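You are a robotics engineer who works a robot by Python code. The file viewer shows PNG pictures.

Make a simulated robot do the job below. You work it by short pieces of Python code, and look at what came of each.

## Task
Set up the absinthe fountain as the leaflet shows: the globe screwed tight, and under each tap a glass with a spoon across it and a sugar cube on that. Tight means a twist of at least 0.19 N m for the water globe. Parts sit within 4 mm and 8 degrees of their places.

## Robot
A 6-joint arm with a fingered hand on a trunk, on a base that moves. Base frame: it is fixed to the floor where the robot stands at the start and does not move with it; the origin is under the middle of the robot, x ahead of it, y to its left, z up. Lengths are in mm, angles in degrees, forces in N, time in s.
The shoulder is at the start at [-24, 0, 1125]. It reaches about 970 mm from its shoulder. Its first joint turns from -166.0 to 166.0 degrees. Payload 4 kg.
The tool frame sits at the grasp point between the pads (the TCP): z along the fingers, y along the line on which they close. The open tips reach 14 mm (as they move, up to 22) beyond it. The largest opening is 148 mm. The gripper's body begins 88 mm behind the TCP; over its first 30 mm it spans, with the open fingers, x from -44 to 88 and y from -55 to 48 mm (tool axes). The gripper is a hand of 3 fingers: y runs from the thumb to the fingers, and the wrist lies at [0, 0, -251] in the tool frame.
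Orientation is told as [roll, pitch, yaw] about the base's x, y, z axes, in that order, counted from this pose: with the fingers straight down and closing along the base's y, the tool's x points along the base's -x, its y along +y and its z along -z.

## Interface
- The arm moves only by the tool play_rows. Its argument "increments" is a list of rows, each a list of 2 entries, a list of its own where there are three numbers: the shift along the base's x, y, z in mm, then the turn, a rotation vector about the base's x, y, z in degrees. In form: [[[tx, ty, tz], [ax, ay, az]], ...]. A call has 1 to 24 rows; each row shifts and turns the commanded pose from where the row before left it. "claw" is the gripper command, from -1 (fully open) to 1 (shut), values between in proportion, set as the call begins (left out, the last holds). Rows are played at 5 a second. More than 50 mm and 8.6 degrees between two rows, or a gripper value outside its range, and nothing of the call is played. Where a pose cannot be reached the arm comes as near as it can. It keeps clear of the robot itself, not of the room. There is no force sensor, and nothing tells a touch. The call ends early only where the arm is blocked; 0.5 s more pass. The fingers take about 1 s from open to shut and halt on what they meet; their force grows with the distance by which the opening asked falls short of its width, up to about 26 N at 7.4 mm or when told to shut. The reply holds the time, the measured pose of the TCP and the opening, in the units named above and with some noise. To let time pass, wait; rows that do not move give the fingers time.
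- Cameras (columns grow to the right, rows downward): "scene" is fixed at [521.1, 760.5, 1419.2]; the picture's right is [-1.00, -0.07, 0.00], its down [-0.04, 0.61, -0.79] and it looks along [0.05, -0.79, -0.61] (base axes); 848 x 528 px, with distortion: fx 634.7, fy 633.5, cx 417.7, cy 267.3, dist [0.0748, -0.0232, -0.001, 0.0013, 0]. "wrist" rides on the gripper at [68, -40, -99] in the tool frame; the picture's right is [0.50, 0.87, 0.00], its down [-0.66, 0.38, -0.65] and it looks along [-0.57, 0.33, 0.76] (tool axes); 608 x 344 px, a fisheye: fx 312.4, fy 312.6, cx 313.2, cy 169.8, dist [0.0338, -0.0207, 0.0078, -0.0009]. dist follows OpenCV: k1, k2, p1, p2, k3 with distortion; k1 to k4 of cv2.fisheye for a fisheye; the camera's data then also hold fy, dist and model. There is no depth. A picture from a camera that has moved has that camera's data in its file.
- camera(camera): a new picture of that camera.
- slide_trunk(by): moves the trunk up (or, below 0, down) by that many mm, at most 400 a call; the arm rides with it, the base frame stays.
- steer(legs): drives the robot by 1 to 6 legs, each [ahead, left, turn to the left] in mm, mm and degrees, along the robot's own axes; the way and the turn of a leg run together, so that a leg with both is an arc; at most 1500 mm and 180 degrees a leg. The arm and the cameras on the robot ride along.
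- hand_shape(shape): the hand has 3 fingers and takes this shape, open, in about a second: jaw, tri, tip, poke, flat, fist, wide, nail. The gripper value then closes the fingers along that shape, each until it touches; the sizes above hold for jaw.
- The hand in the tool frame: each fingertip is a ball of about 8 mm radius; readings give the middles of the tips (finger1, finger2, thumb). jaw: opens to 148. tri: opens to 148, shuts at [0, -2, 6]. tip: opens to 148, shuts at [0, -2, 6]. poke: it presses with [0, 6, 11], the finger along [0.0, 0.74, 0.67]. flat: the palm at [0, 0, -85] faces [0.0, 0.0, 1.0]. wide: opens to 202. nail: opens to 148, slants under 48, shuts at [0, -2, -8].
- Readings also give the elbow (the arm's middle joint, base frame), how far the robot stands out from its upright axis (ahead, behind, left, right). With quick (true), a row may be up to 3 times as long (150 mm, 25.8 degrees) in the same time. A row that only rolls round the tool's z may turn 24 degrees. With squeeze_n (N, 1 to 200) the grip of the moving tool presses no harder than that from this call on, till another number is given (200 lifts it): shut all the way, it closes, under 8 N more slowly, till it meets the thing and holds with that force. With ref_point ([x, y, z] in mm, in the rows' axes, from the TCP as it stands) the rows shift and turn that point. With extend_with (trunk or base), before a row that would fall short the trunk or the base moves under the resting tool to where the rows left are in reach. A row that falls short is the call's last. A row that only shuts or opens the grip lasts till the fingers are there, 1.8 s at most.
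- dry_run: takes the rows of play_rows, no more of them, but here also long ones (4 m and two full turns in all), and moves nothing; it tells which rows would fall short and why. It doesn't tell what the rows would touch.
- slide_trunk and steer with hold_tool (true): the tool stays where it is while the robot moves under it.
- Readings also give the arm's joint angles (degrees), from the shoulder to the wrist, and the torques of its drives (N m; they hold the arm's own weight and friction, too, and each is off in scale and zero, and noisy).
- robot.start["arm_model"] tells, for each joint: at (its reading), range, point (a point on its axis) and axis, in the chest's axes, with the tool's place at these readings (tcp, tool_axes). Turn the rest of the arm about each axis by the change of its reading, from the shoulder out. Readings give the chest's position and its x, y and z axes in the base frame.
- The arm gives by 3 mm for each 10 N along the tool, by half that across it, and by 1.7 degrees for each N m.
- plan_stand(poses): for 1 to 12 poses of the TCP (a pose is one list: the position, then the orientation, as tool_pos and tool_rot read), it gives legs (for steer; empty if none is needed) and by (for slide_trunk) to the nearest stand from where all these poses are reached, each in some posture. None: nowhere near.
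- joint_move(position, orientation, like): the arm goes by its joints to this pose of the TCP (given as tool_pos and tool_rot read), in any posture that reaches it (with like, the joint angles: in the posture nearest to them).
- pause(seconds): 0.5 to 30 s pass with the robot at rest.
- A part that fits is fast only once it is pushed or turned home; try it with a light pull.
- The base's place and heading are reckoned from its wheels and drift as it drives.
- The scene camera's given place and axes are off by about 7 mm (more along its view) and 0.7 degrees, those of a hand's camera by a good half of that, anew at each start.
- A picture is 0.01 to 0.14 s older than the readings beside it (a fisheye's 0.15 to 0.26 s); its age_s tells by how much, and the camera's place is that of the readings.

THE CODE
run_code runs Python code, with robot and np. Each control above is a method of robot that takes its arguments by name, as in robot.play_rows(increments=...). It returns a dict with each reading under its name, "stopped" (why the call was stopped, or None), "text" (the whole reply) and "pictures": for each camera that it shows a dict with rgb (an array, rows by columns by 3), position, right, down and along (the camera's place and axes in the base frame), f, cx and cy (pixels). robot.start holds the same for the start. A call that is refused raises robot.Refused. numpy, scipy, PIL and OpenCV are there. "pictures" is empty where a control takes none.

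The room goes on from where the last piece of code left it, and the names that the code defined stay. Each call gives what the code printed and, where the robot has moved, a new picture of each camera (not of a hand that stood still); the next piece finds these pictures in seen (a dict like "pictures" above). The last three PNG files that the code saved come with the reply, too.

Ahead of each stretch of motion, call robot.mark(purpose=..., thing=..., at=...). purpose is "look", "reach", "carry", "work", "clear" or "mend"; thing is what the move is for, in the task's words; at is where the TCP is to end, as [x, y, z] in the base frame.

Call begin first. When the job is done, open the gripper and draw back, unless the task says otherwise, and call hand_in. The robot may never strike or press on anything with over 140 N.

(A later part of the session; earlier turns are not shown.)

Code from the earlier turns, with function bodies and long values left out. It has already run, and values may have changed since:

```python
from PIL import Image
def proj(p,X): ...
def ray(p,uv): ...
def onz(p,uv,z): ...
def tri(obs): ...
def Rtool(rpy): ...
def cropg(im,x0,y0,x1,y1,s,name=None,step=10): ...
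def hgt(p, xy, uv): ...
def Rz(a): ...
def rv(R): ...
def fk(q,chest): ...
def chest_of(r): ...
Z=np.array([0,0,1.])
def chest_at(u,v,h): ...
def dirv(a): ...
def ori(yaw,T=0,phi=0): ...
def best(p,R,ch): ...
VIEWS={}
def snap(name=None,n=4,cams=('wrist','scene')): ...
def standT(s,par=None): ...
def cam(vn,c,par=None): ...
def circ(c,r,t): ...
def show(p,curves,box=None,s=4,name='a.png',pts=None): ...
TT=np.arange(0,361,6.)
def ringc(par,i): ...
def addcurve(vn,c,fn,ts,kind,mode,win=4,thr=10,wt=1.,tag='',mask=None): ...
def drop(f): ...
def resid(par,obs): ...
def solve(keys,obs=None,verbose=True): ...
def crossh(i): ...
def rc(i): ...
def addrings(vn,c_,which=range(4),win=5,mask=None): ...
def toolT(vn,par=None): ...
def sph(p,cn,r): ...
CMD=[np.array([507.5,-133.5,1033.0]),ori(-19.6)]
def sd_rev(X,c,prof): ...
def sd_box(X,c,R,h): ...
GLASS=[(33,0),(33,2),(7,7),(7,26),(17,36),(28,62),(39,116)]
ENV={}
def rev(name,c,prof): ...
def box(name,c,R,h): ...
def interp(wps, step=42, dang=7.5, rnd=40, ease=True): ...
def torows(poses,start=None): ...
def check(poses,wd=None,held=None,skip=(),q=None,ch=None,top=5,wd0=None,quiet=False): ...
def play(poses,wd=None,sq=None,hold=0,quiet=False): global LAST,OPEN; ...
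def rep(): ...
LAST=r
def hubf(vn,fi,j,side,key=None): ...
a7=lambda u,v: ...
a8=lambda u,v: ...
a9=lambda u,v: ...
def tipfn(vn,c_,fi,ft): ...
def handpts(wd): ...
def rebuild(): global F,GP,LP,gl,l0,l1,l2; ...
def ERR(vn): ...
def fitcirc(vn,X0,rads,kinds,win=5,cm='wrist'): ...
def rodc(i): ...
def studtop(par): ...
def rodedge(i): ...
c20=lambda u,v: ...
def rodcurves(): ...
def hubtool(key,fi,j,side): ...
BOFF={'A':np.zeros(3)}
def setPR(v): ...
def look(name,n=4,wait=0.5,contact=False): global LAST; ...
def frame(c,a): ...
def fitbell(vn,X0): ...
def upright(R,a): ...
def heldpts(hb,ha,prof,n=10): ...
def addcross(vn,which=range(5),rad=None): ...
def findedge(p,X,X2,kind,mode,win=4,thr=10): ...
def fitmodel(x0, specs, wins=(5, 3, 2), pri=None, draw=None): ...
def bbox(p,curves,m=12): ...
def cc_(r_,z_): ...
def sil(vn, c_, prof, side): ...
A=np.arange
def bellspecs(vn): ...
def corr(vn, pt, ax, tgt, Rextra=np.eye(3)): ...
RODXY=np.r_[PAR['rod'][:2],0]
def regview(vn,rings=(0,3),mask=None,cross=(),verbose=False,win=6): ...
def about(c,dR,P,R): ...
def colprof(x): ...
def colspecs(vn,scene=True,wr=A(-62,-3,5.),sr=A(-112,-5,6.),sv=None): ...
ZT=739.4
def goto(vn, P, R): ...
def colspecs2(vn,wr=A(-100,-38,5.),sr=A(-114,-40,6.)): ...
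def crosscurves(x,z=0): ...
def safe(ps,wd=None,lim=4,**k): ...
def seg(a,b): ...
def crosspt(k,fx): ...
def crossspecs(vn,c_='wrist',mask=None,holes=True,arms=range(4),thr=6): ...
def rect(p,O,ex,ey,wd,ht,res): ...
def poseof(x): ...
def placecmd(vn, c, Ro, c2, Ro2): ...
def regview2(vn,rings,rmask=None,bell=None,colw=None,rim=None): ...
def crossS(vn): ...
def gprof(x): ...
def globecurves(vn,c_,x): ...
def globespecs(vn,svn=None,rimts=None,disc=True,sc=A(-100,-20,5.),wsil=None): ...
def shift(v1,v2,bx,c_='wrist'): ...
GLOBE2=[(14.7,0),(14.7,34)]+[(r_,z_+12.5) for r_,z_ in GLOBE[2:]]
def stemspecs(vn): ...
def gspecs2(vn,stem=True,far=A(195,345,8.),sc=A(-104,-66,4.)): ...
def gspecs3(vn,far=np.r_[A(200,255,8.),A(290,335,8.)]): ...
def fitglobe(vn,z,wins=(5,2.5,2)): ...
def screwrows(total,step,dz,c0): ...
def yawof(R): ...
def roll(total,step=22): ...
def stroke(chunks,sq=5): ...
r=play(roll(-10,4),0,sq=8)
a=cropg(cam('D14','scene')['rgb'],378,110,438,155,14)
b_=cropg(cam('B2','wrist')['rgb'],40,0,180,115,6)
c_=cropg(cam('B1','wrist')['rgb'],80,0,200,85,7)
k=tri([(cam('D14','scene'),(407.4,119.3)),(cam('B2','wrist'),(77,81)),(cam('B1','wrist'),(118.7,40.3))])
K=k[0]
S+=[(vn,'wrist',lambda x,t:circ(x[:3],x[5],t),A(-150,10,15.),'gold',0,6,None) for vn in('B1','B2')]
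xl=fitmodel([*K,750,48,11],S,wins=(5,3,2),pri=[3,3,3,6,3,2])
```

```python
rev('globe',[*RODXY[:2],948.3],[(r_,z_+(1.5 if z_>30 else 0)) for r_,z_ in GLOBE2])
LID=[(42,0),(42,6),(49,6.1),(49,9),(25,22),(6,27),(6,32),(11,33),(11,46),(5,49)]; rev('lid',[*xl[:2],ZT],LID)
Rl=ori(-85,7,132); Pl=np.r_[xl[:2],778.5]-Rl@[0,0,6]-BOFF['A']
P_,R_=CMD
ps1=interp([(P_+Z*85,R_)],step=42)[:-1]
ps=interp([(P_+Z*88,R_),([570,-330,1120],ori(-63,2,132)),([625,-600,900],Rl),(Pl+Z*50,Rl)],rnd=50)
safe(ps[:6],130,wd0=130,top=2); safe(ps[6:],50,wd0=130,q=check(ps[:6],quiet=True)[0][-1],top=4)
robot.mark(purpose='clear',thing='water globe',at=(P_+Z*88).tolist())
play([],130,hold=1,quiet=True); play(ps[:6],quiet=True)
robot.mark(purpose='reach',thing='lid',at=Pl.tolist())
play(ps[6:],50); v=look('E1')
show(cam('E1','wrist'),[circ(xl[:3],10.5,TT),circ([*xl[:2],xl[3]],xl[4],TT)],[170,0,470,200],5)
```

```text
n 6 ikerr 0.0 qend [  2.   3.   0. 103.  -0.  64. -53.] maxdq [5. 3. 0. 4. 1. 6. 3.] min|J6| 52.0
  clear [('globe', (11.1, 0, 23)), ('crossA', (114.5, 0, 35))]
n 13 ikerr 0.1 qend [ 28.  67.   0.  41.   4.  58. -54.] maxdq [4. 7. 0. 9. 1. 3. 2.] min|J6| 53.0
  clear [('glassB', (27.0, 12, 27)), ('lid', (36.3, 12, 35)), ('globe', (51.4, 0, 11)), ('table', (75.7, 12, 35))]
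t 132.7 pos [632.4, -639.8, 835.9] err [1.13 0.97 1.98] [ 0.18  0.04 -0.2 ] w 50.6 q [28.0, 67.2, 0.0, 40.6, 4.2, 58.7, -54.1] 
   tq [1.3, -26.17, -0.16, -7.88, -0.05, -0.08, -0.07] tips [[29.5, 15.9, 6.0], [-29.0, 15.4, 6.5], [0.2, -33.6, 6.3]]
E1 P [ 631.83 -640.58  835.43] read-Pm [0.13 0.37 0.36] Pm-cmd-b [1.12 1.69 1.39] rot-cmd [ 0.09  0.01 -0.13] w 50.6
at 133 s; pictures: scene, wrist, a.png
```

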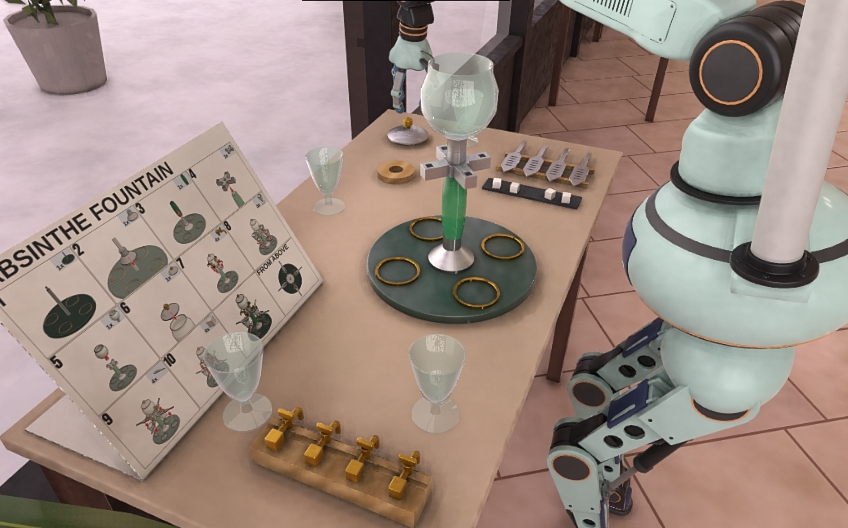

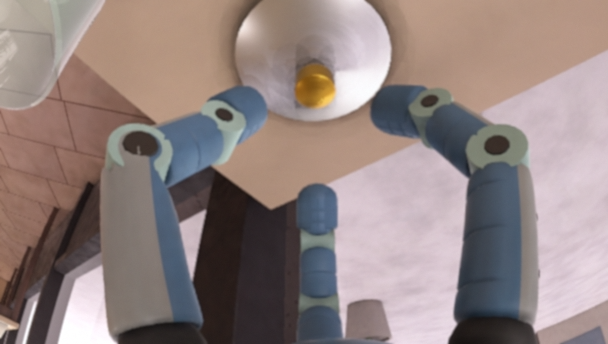

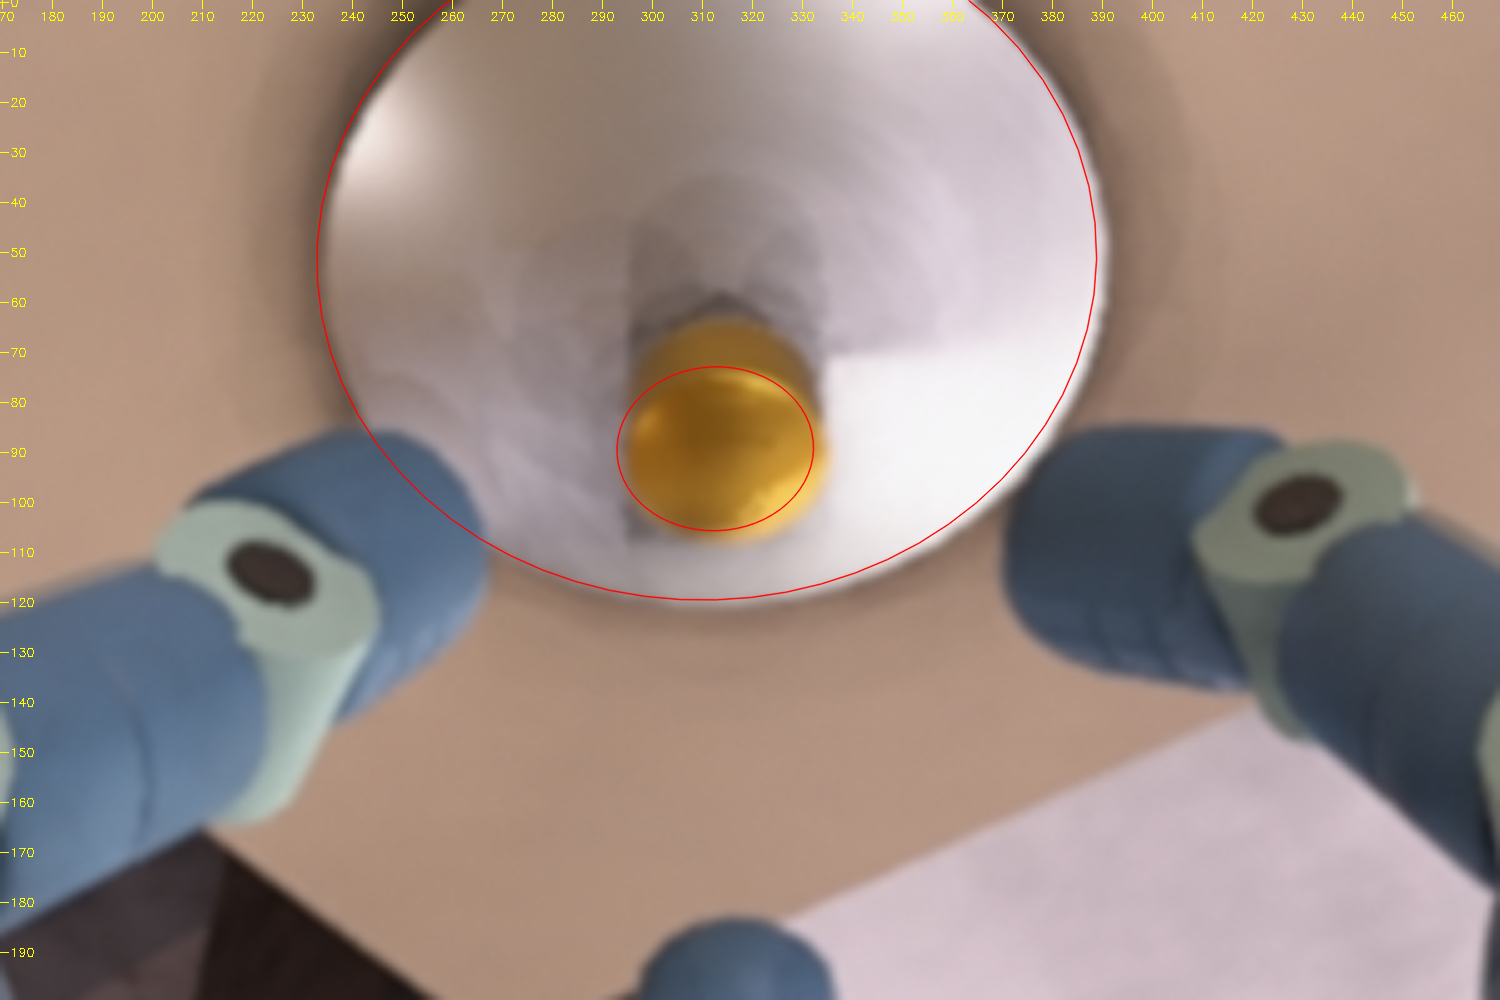

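```python
def lidspecs(vn,ts,kn=True):
    p=cam(vn,'wrist'); az=np.degrees(np.arctan2(*(p['position']-toolT(vn)[0])[1::-1]))
    S=[(vn,'wrist',cc_(49.2,0),az+ts,'gray',0,6,None)]
    if kn: S.append((vn,'wrist',cc_(10.7,37),az+A(60,301,15.),'gold',0,6,None))
    return S
xe=fitmodel([*xl[:2],xl[3],0,0],lidspecs('E1',np.r_[A(45,110,8.),A(150,215,8.),A(250,316,8.)]),wins=(4,2.5,2),pri=[3,3,.5,.01,.01])
Pg,Rg_=goto('E1',np.r_[xe[:2],775.3]-Rl@[0,0,6],Rl)
play(interp([(Pg,Rg_)],step=22)); play([],0,sq=15,hold=2); v=look('E2',wait=0,contact=True)
robot.mark(purpose='carry',thing='lid',at=[517.6,-139.5,1135])
play([(CMD[0]+Z*d+dirv(132)*d*.1,CMD[1]) for d in(4,12,26,45)]); v=look('E3',wait=0)
Image.fromarray(np.hstack([cropg(cam(k,'wrist')['rgb'],190,10,450,230,3) for k in('E2','E3')])).save('a.png')
```

```text
tmp [ 632.71 -641.98  748.68   -0.     -0.  ] +- [0.11 0.13 0.21 0.01 0.01]
rms []
t 134.4 pos [632.1, -640.9, 781.4] err [0.44 0.73 1.65] [ 0.08  0.03 -0.2 ] w 50.6 q [27.7, 73.3, 0.0, 37.1, 4.2, 56.0, -54.0] 
   tq [1.46, -26.21, -0.21, -7.89, 0.1, -0.13, -0.11] tips [[29.5, 15.9, 6.0], [-29.0, 15.4, 6.5], [0.2, -33.6, 6.3]]
t 136.3 pos [631.7, -642.2, 781.3] err [ 0.04 -0.57  1.55] [ 0.08  0.03 -0.2 ] w 17.3 q [27.7, 73.3, 0.0, 37.1, 4.1, 56.1, -53.9] 
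   tq [0.95, -24.62, -0.5, -7.94, -0.05, 0.17, -0.01] tips [[14.7, 8.8, 5.0], [-14.5, 7.7, 5.3], [-0.1, -16.0, 6.8]]
E2 P [ 631.86 -642.07  781.2 ] read-Pm [-0.16 -0.13  0.1 ] Pm-cmd-b [0.43 0.55 0.91] rot-cmd [ 0.07  0.03 -0.15] w 17.3
t 137.5 pos [629.8, -638.1, 826.0] err [1.16 0.19 1.25] [ 0.09 -0.07 -0.19] w 17.8 q [27.8, 66.8, 0.0, 43.1, 4.2, 56.4, -54.2] 
   tq [1.79, -25.76, -0.13, -8.41, -0.03, 0.01, -0.06] tips [[14.2, 7.4, 4.9], [-12.9, 8.2, 6.2], [-0.1, -16.0, 6.8]]
E3 P [ 628.83 -638.53  825.5 ] read-Pm [0.8  0.11 0.41] Pm-cmd-b [0.58 1.07 0.31] rot-cmd [ 0.07 -0.07 -0.13] w 17.8
at 137 s; pictures: scene, wrist, fit.png, a.png
```

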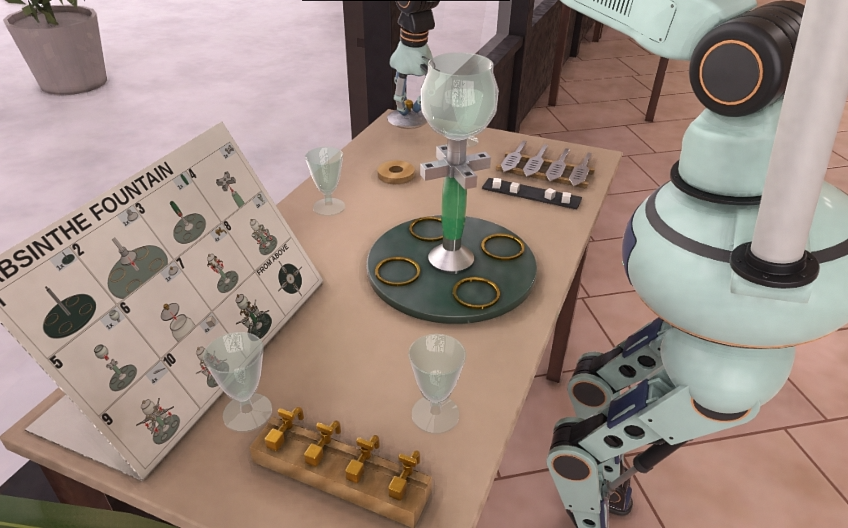

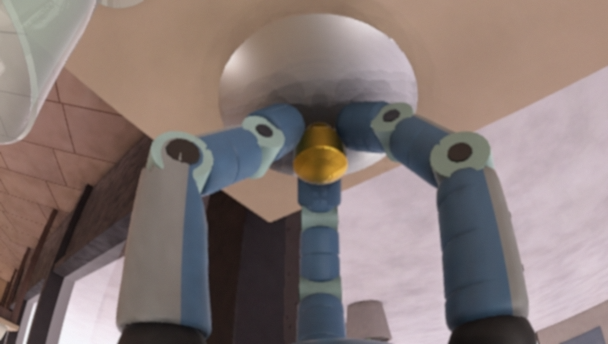

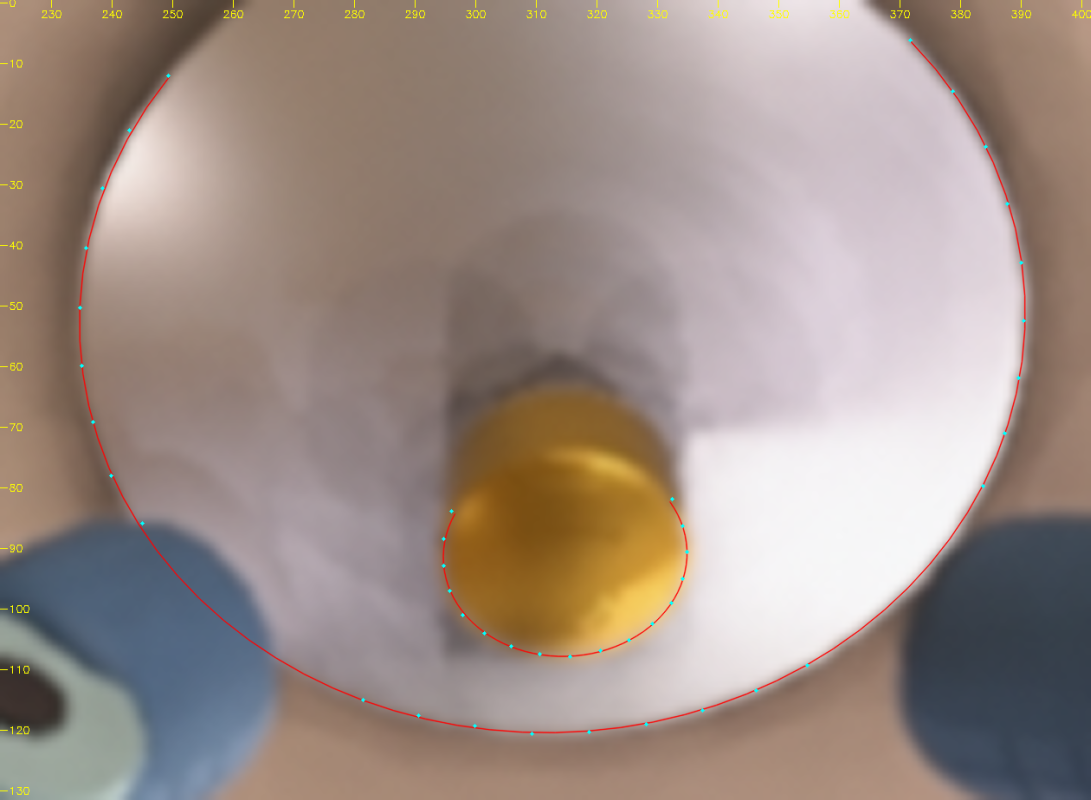

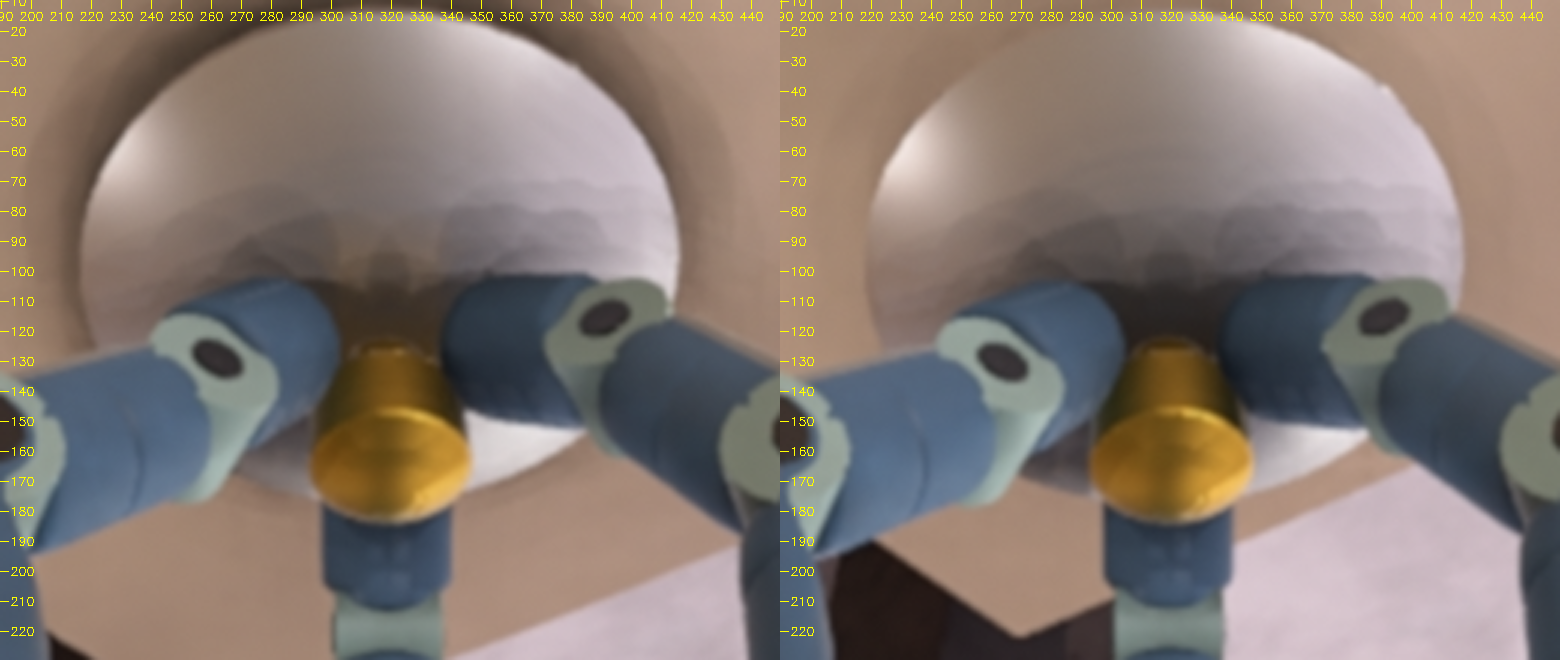

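```python
import inspect
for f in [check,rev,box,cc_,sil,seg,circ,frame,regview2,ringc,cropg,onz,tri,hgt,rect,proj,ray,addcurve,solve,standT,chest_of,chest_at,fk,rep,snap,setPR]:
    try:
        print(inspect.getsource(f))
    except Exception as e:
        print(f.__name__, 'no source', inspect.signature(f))
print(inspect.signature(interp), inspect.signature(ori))
print(GLOBE2, GLASS)
v=VIEWS['E3']
Image.fromarray(v['wrist']['rgb']).resize((1216,688),Image.LANCZOS).save('a.png')
Image.fromarray(v['scene']['rgb']).resize((1696,1056),Image.LANCZOS).save('b.png')
```

```text
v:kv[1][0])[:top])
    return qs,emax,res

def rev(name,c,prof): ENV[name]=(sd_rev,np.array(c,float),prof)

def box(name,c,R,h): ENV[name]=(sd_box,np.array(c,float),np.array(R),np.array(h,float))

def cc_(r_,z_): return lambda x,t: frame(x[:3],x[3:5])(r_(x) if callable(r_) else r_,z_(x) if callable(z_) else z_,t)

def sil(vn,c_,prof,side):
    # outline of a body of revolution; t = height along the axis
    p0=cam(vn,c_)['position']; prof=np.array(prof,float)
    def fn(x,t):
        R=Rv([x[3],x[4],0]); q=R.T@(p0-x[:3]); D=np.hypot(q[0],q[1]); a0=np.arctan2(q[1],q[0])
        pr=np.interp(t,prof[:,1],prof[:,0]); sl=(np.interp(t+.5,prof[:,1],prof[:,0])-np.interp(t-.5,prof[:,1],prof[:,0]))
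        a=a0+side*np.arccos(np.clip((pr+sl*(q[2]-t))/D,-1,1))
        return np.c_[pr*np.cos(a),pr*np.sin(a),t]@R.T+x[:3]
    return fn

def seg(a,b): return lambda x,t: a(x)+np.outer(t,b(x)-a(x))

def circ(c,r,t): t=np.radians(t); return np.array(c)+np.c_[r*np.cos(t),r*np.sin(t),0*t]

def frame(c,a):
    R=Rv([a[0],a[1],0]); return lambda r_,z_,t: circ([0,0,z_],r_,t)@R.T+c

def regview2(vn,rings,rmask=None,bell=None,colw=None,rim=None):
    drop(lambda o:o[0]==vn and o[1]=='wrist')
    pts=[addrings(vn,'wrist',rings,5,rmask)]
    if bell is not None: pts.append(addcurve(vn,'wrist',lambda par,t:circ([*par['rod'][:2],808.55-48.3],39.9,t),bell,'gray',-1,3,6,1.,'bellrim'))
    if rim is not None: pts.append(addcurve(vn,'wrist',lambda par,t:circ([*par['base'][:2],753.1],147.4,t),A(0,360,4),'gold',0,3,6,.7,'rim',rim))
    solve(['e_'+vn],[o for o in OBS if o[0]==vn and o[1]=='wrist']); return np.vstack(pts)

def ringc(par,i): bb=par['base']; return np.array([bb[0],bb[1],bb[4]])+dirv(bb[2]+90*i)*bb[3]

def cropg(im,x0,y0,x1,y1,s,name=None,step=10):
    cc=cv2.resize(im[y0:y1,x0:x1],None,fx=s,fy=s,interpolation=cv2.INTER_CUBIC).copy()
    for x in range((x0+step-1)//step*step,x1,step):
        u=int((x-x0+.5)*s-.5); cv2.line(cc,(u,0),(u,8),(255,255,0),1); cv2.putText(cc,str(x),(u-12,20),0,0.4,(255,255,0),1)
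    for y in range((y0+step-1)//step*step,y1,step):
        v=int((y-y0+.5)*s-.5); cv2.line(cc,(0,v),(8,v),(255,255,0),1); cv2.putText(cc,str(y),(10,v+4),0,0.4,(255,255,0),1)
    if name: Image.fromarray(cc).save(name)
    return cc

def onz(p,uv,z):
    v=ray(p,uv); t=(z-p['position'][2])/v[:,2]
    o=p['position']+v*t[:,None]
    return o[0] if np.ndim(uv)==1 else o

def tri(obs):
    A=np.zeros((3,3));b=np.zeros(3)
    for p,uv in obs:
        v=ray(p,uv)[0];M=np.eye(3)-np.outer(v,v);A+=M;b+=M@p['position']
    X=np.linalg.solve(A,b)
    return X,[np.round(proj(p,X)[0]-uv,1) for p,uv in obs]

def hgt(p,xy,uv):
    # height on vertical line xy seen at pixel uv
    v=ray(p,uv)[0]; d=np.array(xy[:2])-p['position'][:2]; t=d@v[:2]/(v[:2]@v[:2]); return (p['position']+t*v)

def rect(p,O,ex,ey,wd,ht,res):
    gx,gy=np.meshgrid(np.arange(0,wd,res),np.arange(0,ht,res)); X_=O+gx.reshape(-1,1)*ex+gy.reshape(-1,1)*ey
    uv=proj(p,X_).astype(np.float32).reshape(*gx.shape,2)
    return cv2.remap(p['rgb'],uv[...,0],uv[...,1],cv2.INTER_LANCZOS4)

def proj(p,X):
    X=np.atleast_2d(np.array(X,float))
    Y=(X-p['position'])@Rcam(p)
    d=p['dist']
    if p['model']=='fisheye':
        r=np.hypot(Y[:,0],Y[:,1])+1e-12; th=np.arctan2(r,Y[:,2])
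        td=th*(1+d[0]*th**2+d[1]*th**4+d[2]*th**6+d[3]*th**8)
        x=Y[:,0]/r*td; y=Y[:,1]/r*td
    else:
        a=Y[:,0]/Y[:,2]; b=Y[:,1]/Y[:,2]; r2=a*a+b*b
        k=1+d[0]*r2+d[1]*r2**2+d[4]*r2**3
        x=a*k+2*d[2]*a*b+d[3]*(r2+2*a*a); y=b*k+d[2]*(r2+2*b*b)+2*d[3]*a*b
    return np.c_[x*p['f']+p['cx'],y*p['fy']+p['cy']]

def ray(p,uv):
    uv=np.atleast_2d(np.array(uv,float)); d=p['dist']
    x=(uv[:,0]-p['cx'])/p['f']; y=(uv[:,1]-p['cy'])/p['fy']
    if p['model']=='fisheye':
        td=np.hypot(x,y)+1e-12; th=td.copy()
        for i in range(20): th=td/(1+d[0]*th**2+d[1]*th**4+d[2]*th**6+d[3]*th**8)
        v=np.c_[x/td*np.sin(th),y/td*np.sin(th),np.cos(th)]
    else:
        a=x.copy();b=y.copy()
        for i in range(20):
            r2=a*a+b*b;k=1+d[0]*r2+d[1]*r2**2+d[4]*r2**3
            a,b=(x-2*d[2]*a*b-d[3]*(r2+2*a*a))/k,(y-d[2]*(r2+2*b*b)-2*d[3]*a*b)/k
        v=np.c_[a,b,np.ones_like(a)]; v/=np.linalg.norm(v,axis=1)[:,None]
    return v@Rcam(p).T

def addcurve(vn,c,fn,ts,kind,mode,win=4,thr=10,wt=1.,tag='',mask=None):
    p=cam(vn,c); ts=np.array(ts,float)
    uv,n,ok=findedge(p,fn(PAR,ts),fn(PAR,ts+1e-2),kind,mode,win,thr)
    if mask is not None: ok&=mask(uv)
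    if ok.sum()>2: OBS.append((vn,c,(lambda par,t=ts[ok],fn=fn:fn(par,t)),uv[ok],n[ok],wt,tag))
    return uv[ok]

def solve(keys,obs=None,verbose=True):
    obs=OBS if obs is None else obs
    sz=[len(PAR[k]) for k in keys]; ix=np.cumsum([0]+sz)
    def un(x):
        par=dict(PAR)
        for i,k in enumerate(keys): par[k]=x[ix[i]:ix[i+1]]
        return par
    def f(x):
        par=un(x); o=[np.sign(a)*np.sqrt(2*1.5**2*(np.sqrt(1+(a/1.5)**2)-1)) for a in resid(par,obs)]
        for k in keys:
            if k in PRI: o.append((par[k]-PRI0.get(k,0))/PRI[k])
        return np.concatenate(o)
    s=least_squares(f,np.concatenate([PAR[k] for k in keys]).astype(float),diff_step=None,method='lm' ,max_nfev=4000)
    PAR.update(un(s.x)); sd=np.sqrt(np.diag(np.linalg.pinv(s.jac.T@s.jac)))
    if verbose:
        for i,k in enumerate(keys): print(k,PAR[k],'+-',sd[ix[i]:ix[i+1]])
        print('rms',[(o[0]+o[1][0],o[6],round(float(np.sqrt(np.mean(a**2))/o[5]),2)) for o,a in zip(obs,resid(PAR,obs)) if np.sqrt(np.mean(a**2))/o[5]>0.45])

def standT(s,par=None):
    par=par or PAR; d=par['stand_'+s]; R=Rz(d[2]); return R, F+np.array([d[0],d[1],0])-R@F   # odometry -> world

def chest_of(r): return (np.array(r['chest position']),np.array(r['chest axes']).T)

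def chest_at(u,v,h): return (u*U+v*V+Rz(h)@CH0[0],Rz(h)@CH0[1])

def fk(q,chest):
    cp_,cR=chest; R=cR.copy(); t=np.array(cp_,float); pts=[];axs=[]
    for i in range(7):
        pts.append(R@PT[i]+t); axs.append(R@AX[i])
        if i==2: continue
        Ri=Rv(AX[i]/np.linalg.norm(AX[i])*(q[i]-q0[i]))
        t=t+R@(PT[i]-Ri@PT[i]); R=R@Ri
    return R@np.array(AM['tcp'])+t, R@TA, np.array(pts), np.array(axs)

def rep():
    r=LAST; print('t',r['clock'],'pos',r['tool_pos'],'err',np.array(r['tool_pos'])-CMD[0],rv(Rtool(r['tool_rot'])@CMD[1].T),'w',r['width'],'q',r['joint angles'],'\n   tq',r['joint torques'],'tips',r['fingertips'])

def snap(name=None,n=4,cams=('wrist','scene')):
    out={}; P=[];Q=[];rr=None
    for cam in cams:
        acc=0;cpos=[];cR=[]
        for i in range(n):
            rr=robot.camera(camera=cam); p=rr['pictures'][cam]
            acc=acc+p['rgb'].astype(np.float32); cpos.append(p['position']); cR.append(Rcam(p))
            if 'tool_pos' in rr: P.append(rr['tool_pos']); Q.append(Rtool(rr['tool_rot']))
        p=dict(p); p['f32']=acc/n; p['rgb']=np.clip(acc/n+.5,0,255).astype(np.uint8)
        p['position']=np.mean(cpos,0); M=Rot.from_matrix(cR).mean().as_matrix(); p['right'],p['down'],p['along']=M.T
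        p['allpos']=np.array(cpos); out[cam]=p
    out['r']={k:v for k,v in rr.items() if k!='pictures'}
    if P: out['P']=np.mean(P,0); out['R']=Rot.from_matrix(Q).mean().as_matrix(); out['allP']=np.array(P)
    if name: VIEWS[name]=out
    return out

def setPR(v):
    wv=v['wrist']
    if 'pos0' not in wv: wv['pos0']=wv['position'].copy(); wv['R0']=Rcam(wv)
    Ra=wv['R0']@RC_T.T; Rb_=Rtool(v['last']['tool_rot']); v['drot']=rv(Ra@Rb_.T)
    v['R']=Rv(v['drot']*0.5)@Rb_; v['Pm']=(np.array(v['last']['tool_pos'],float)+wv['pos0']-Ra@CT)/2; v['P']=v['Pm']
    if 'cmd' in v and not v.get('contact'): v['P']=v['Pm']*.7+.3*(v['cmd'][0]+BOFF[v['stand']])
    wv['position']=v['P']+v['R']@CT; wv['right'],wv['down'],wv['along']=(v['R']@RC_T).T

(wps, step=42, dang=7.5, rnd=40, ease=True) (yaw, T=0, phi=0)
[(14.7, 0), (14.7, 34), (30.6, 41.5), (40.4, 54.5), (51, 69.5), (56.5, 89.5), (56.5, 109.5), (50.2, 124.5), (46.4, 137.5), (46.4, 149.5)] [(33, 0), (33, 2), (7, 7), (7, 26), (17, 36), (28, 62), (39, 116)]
at 137 s; pictures: a.png, b.png
```

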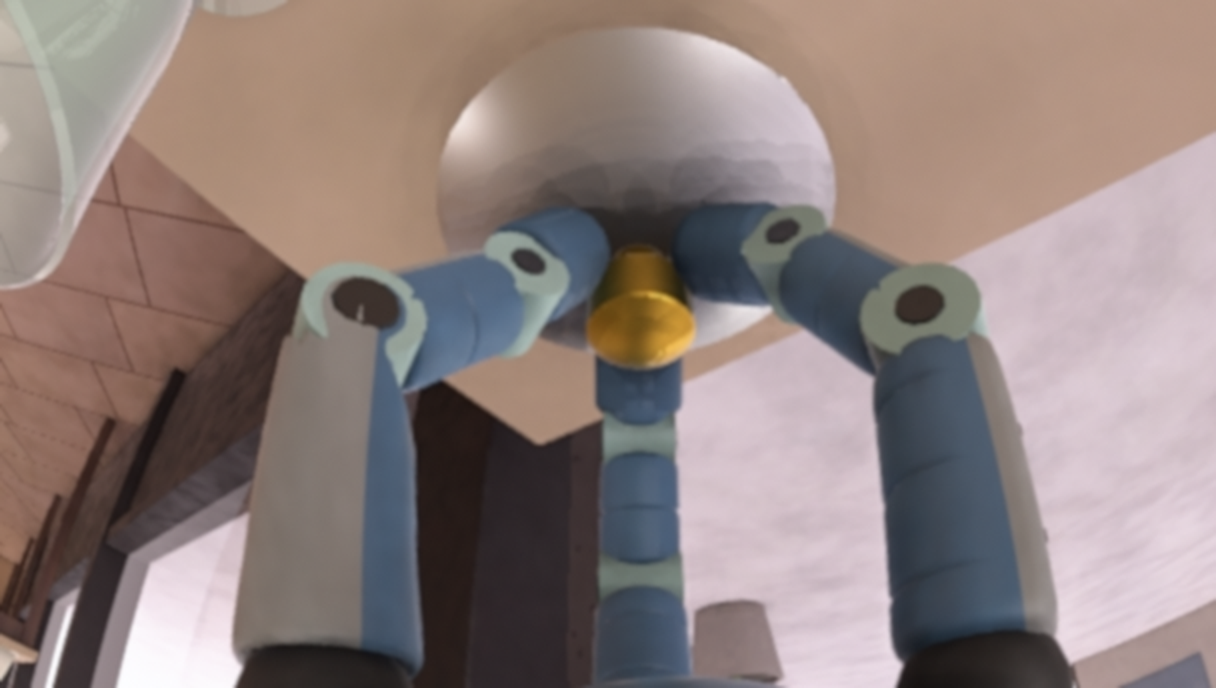

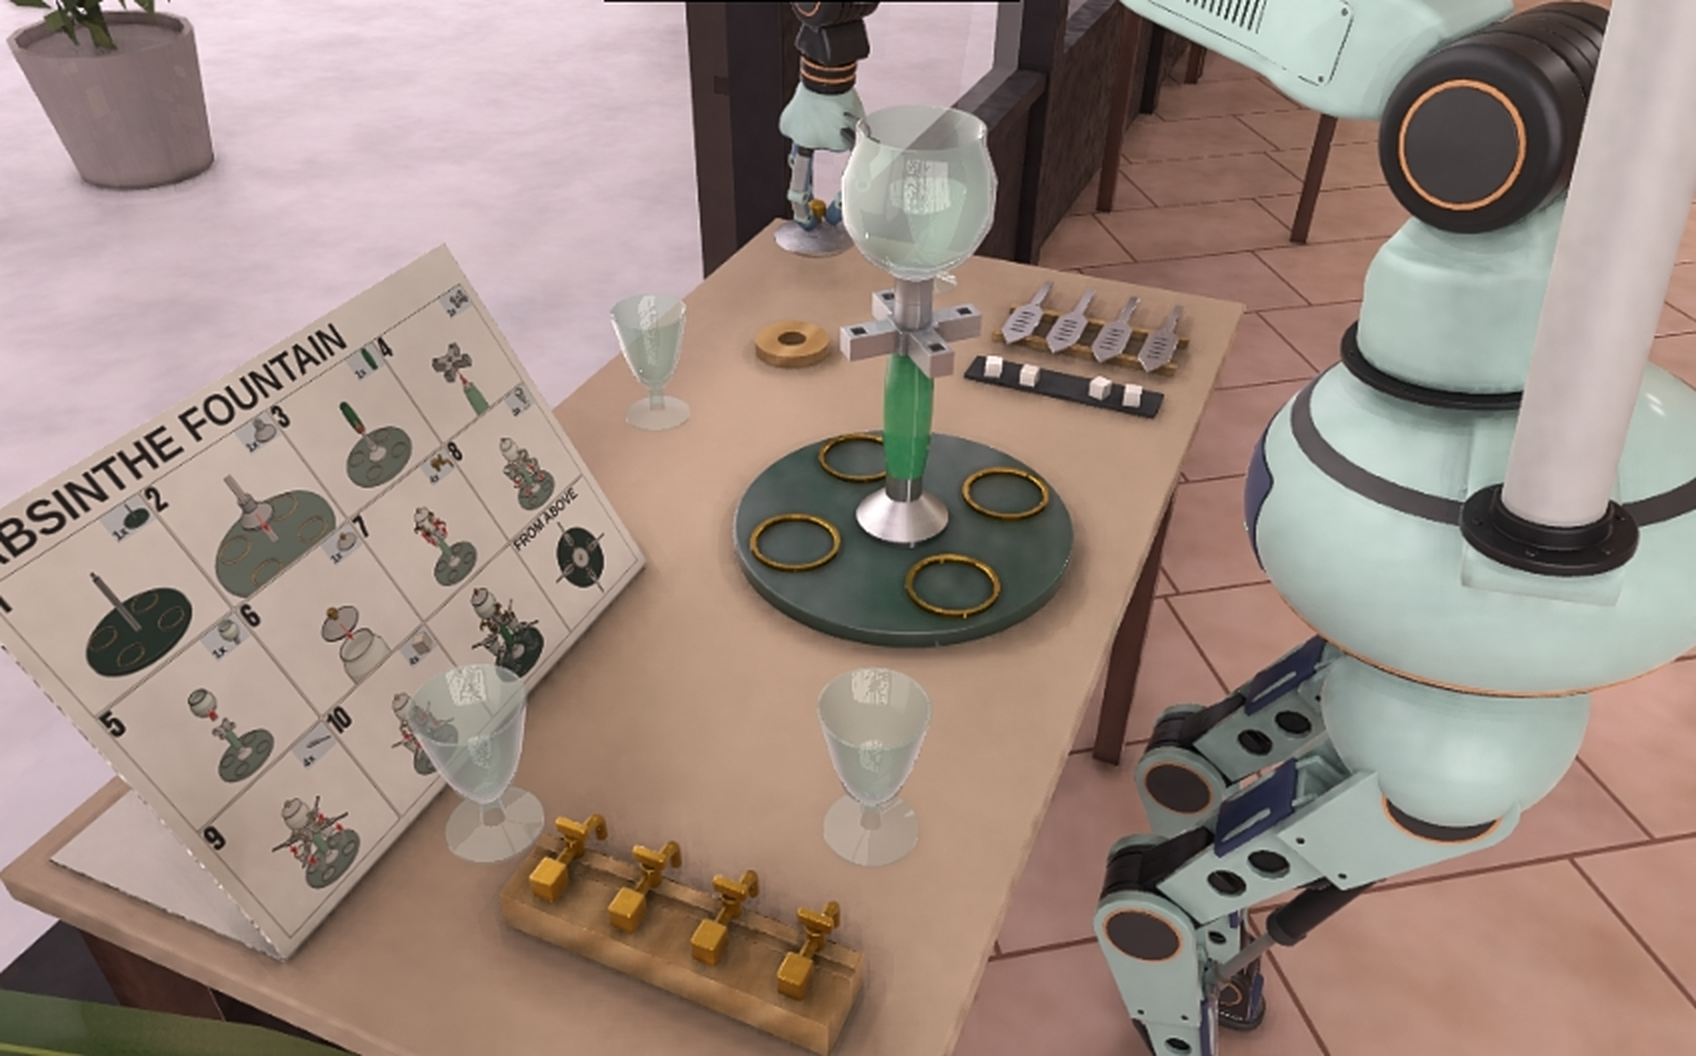

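```python
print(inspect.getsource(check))
ENV.pop('lid',None)
Pt,Rt=toolT('E2')
lid_t=Rt.T@(xe[:3]-Pt); lid_a=Rt.T@Z
LIDP=[(42,-9),(42,-3),(49.2,-3),(49.2,0),(35,10),(10,20)]
hl=heldpts(lid_t,lid_a,LIDP)
print(lid_t,lid_a,hl.shape)
for yaw in (-85,-60,-45,-30):
    Rg=Rz(yaw+85)@CMD[1]
    Pg=np.array([*RODXY,1099.5+3+30])-Rg@lid_t
    print(yaw,Pg,best(Pg,Rg,chest_of(LAST)))
```

```text
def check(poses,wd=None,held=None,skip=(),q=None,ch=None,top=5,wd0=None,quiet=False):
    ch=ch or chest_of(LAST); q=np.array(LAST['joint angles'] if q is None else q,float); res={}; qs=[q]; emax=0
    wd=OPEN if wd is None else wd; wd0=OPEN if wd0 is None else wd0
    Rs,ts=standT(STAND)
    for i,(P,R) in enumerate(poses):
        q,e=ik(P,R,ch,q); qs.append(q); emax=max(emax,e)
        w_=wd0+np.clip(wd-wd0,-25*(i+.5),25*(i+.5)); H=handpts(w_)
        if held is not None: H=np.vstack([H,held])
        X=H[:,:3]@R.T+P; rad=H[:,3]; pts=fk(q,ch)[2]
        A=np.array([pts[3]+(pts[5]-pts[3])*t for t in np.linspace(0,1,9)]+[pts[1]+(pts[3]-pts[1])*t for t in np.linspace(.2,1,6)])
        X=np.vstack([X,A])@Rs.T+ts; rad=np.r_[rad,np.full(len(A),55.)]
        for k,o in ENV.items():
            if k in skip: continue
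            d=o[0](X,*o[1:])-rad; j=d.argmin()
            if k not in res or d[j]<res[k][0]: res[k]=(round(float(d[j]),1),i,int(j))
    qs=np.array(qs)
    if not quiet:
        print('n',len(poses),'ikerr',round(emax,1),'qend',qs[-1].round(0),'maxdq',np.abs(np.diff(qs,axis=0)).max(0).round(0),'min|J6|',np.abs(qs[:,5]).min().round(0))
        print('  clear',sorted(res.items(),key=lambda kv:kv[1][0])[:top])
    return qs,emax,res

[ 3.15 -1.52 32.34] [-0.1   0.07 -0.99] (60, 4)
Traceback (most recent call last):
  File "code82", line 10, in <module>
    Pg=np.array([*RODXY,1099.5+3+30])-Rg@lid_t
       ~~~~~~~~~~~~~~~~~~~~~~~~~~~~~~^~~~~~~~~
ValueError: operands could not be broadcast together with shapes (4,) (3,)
at 137 s; pictures: none, as the robot has not moved
```

```python
print(RODXY)
AX2=np.array(RODXY[:2],float)
for yaw in (-85,-60,-45,-30):
    Rg=Rz(yaw+85)@CMD[1]
    Pg=np.array([*AX2,1099.5+3+30])-Rg@lid_t
    print(yaw,Pg,best(Pg,Rg,chest_of(LAST)))
Rg=Rz(55)@CMD[1]; Pg=np.array([*AX2,1099.5+3+28])-Rg@lid_t-BOFF['A']
wps=[tuple(CMD),(CMD[0]+[-10,15,110],CMD[1]),(np.array([570,-400,1130.]),Rz(25)@CMD[1]),(Pg+[10,-90,45],Rz(48)@CMD[1]),(Pg+[0,0,22],Rg),(Pg,Rg)]
ps=interp(wps,step=42,dang=7.5,rnd=40)
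qs,e,res=check(ps,0,held=hl)
print(qs[::3].round(0))
```

```text
[ 517.59 -139.47    0.  ]
-85 [ 516.73 -139.52 1165.02] (array([-19.29,  -9.89,   0.  , 113.65,  -8.47,  64.53,  -2.31]), np.float64(0.1144657497562667))
-60 [ 516.83 -139.88 1165.02] (array([-17.23, -11.01,   0.  , 114.74,  -5.24,  62.52, -30.58]), np.float64(0.06835208223867538))
-45 [ 516.96 -140.06 1165.02] (array([-15.75, -11.24,   0.  , 114.94,  -2.84,  62.03, -48.01]), np.float64(0.0007715484790107549))
-30 [ 517.14 -140.21 1165.02] (array([-14.26, -11.14,   0.  , 114.79,  -0.36,  62.16, -65.51]), np.float64(0.0413644696927972))
n 19 ikerr 0.0 qend [-14. -11.   0. 115.  -0.  62. -65.] maxdq [6. 6. 0. 8. 1. 3. 3.] min|J6| 56.0
  clear [('globe', (21.6, 18, 76)), ('glassB', (33.7, 0, 27)), ('table', (65.4, 0, 76)), ('stand', (101.7, 0, 95)), ('rod', (160.3, 18, 68))]
[[ 28.  67.   0.  43.   4.  56. -54.]
 [ 28.  54.   0.  53.   4.  59. -54.]
 [ 25.  36.   0.  74.   5.  56. -61.]
 [ 21.  20.   0.  88.   5.  59. -66.]
 [ 14.   6.   0.  97.   4.  63. -71.]
 [  3.  -6.   0. 104.   3.  68. -74.]
 [-14. -12.   0. 113.  -0.  65. -65.]]
at 137 s; pictures: none, as the robot has not moved
```

```python
safe(ps,0,lim=10,held=hl,quiet=True)
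robot.mark(purpose='carry',thing='lid',at=[float(x) for x in Pg-[0,0,28]])
r=play(ps)
v=look('E4')
Image.fromarray(v['wrist']['rgb']).resize((1216,688),Image.LANCZOS).save('a.png')
cropg(v['scene']['rgb'],390,0,530,160,7,'b.png')
```

```text
t 141.7 pos [519.4, -140.0, 1164.9] err [ 2.04 -0.78  2.42] [ 0.06 -0.05 -0.29] w 17.9 q [-14.5, -10.9, 0.0, 114.4, -0.3, 62.4, -65.1] 
   tq [-0.1, -8.93, -0.27, -8.95, 0.2, 0.08, -0.16] tips [[13.2, 9.0, 4.4], [-12.9, 8.2, 6.2], [0.0, -14.3, 5.3]]
E4 P [ 518.78 -139.89 1164.05] read-Pm [-0.19 -0.14  0.21] Pm-cmd-b [2.35 0.45 1.48] rot-cmd [ 0.24 -0.   -0.21] w 17.9
at 142 s; pictures: scene, wrist, a.png, b.png
```

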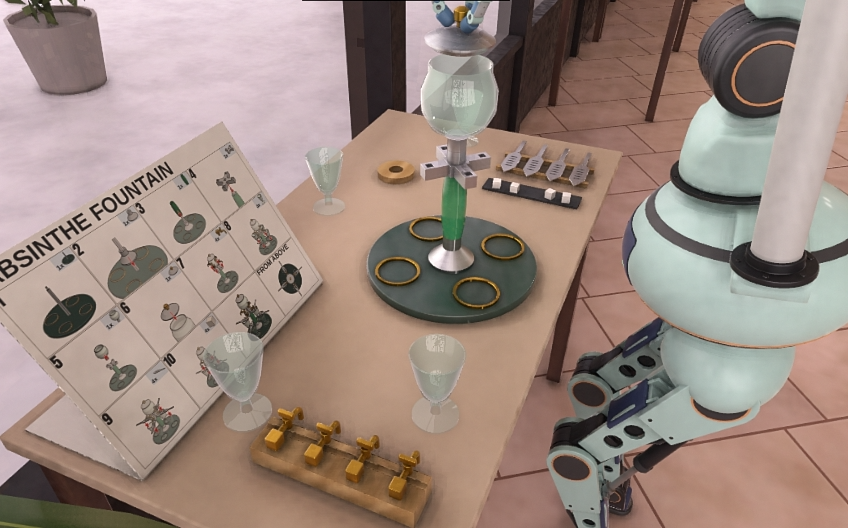

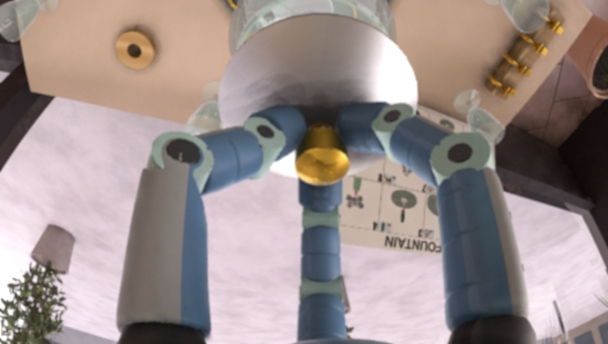

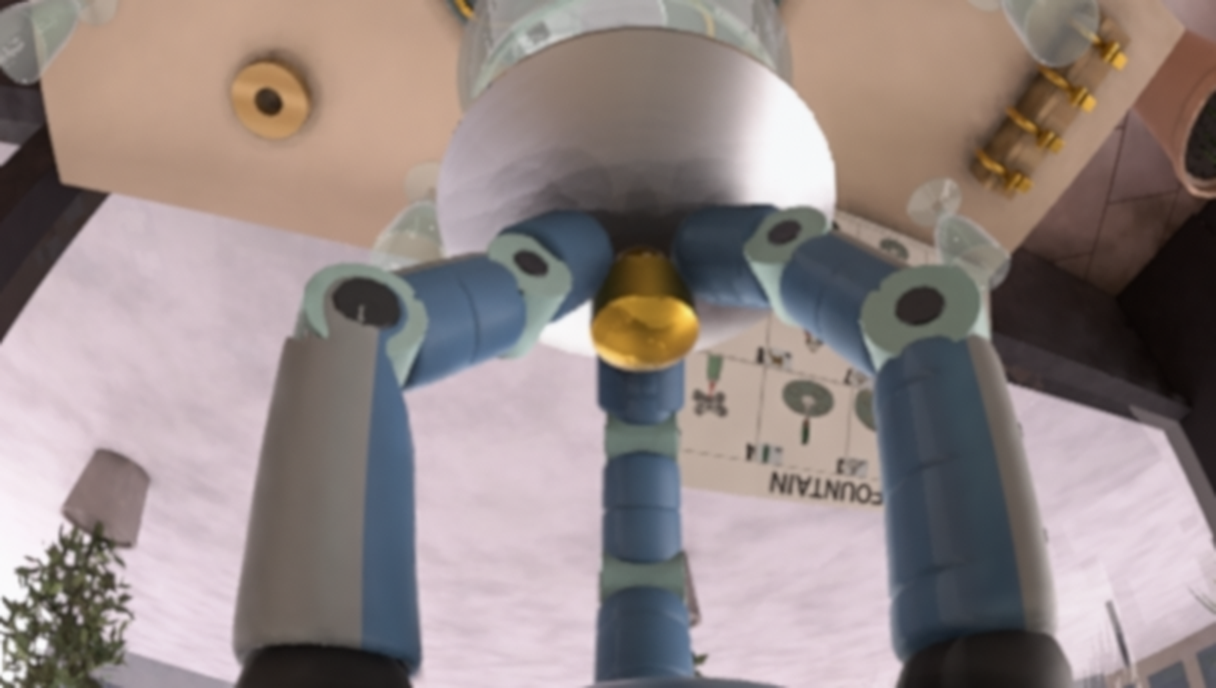

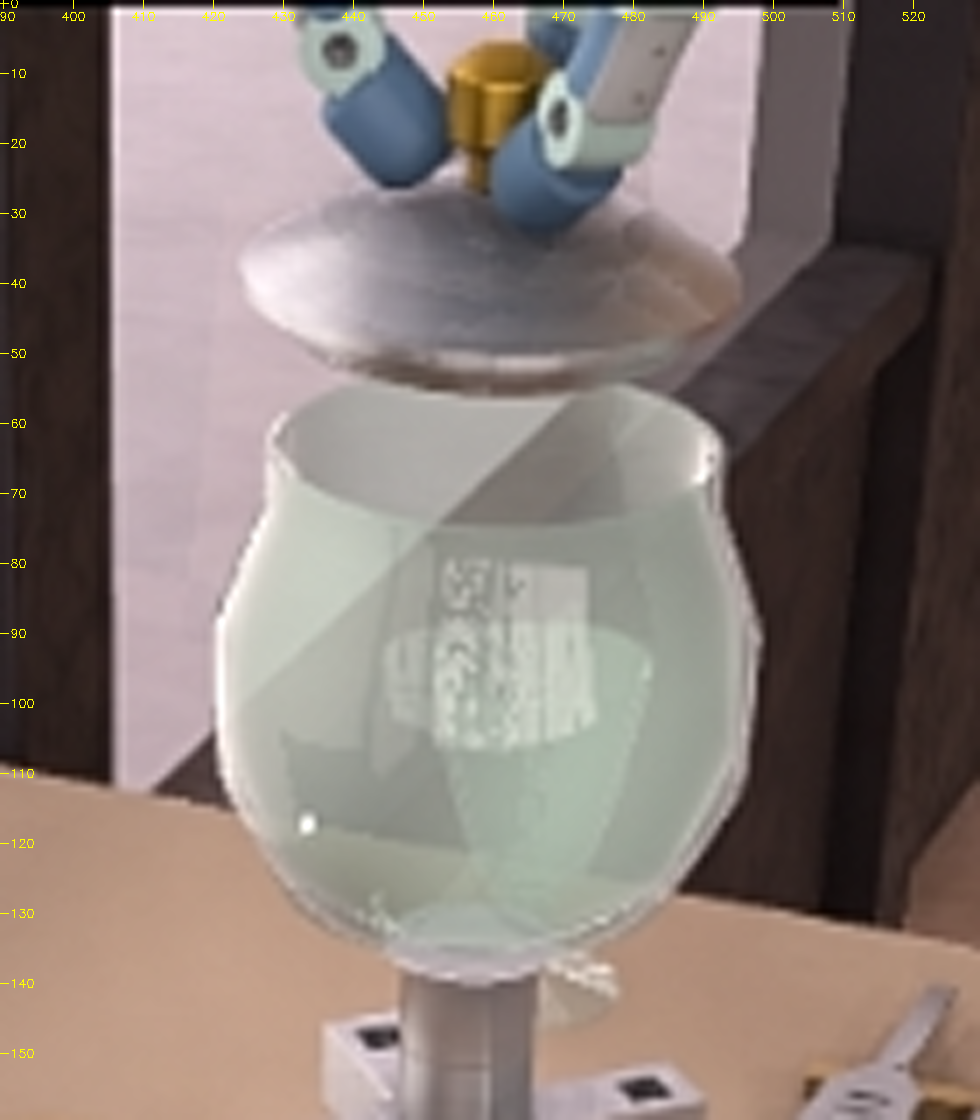

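```python
P4,R4=toolT('E4'); x0=np.r_[P4+R4@lid_t,0,0]; print(x0)
S=lidspecs('E4',np.r_[A(-95,96,4.)])
S+=[('E4','scene',cc_(49.2,0),np.r_[A(-25,30,5.),A(160,205,5.)],'rgb',0,6,None)]
x4=fitmodel(x0,S,wins=(5,3,2),pri=[3,3,2,3,3])
gx=np.array([*AX2,950,0,0.])
cv=[circ([*AX2,1099.5],45.4,A(0,361,5)),circ([*AX2,1099.5],43,A(0,361,5))]
for c_ in ('wrist','scene'):
    cv2_=cv+[sil('E4',c_,GLOBE2,s)(gx,A(40,149,2.)) for s in(1,-1)]+[cc_(49.2,0)(x4,A(0,361,5.)),cc_(42,-9)(x4,A(0,361,5.))]
    show(cam('E4',c_),cv2_,[205,0,435,130] if c_=='wrist' else [410,0,510,140],6 if c_=='wrist' else 9,c_[0]+'.png')
```

```text
[ 519.24 -139.02 1131.54    0.      0.  ]
tmp [ 519.91 -138.81 1133.18    0.11   -2.11] +- [0.08 0.05 0.13 0.12 0.26]
rms [('E4w', 'tmp', 0.59), ('E4w', 'tmp', 0.5)]
at 142 s; pictures: w.png, s.png
```

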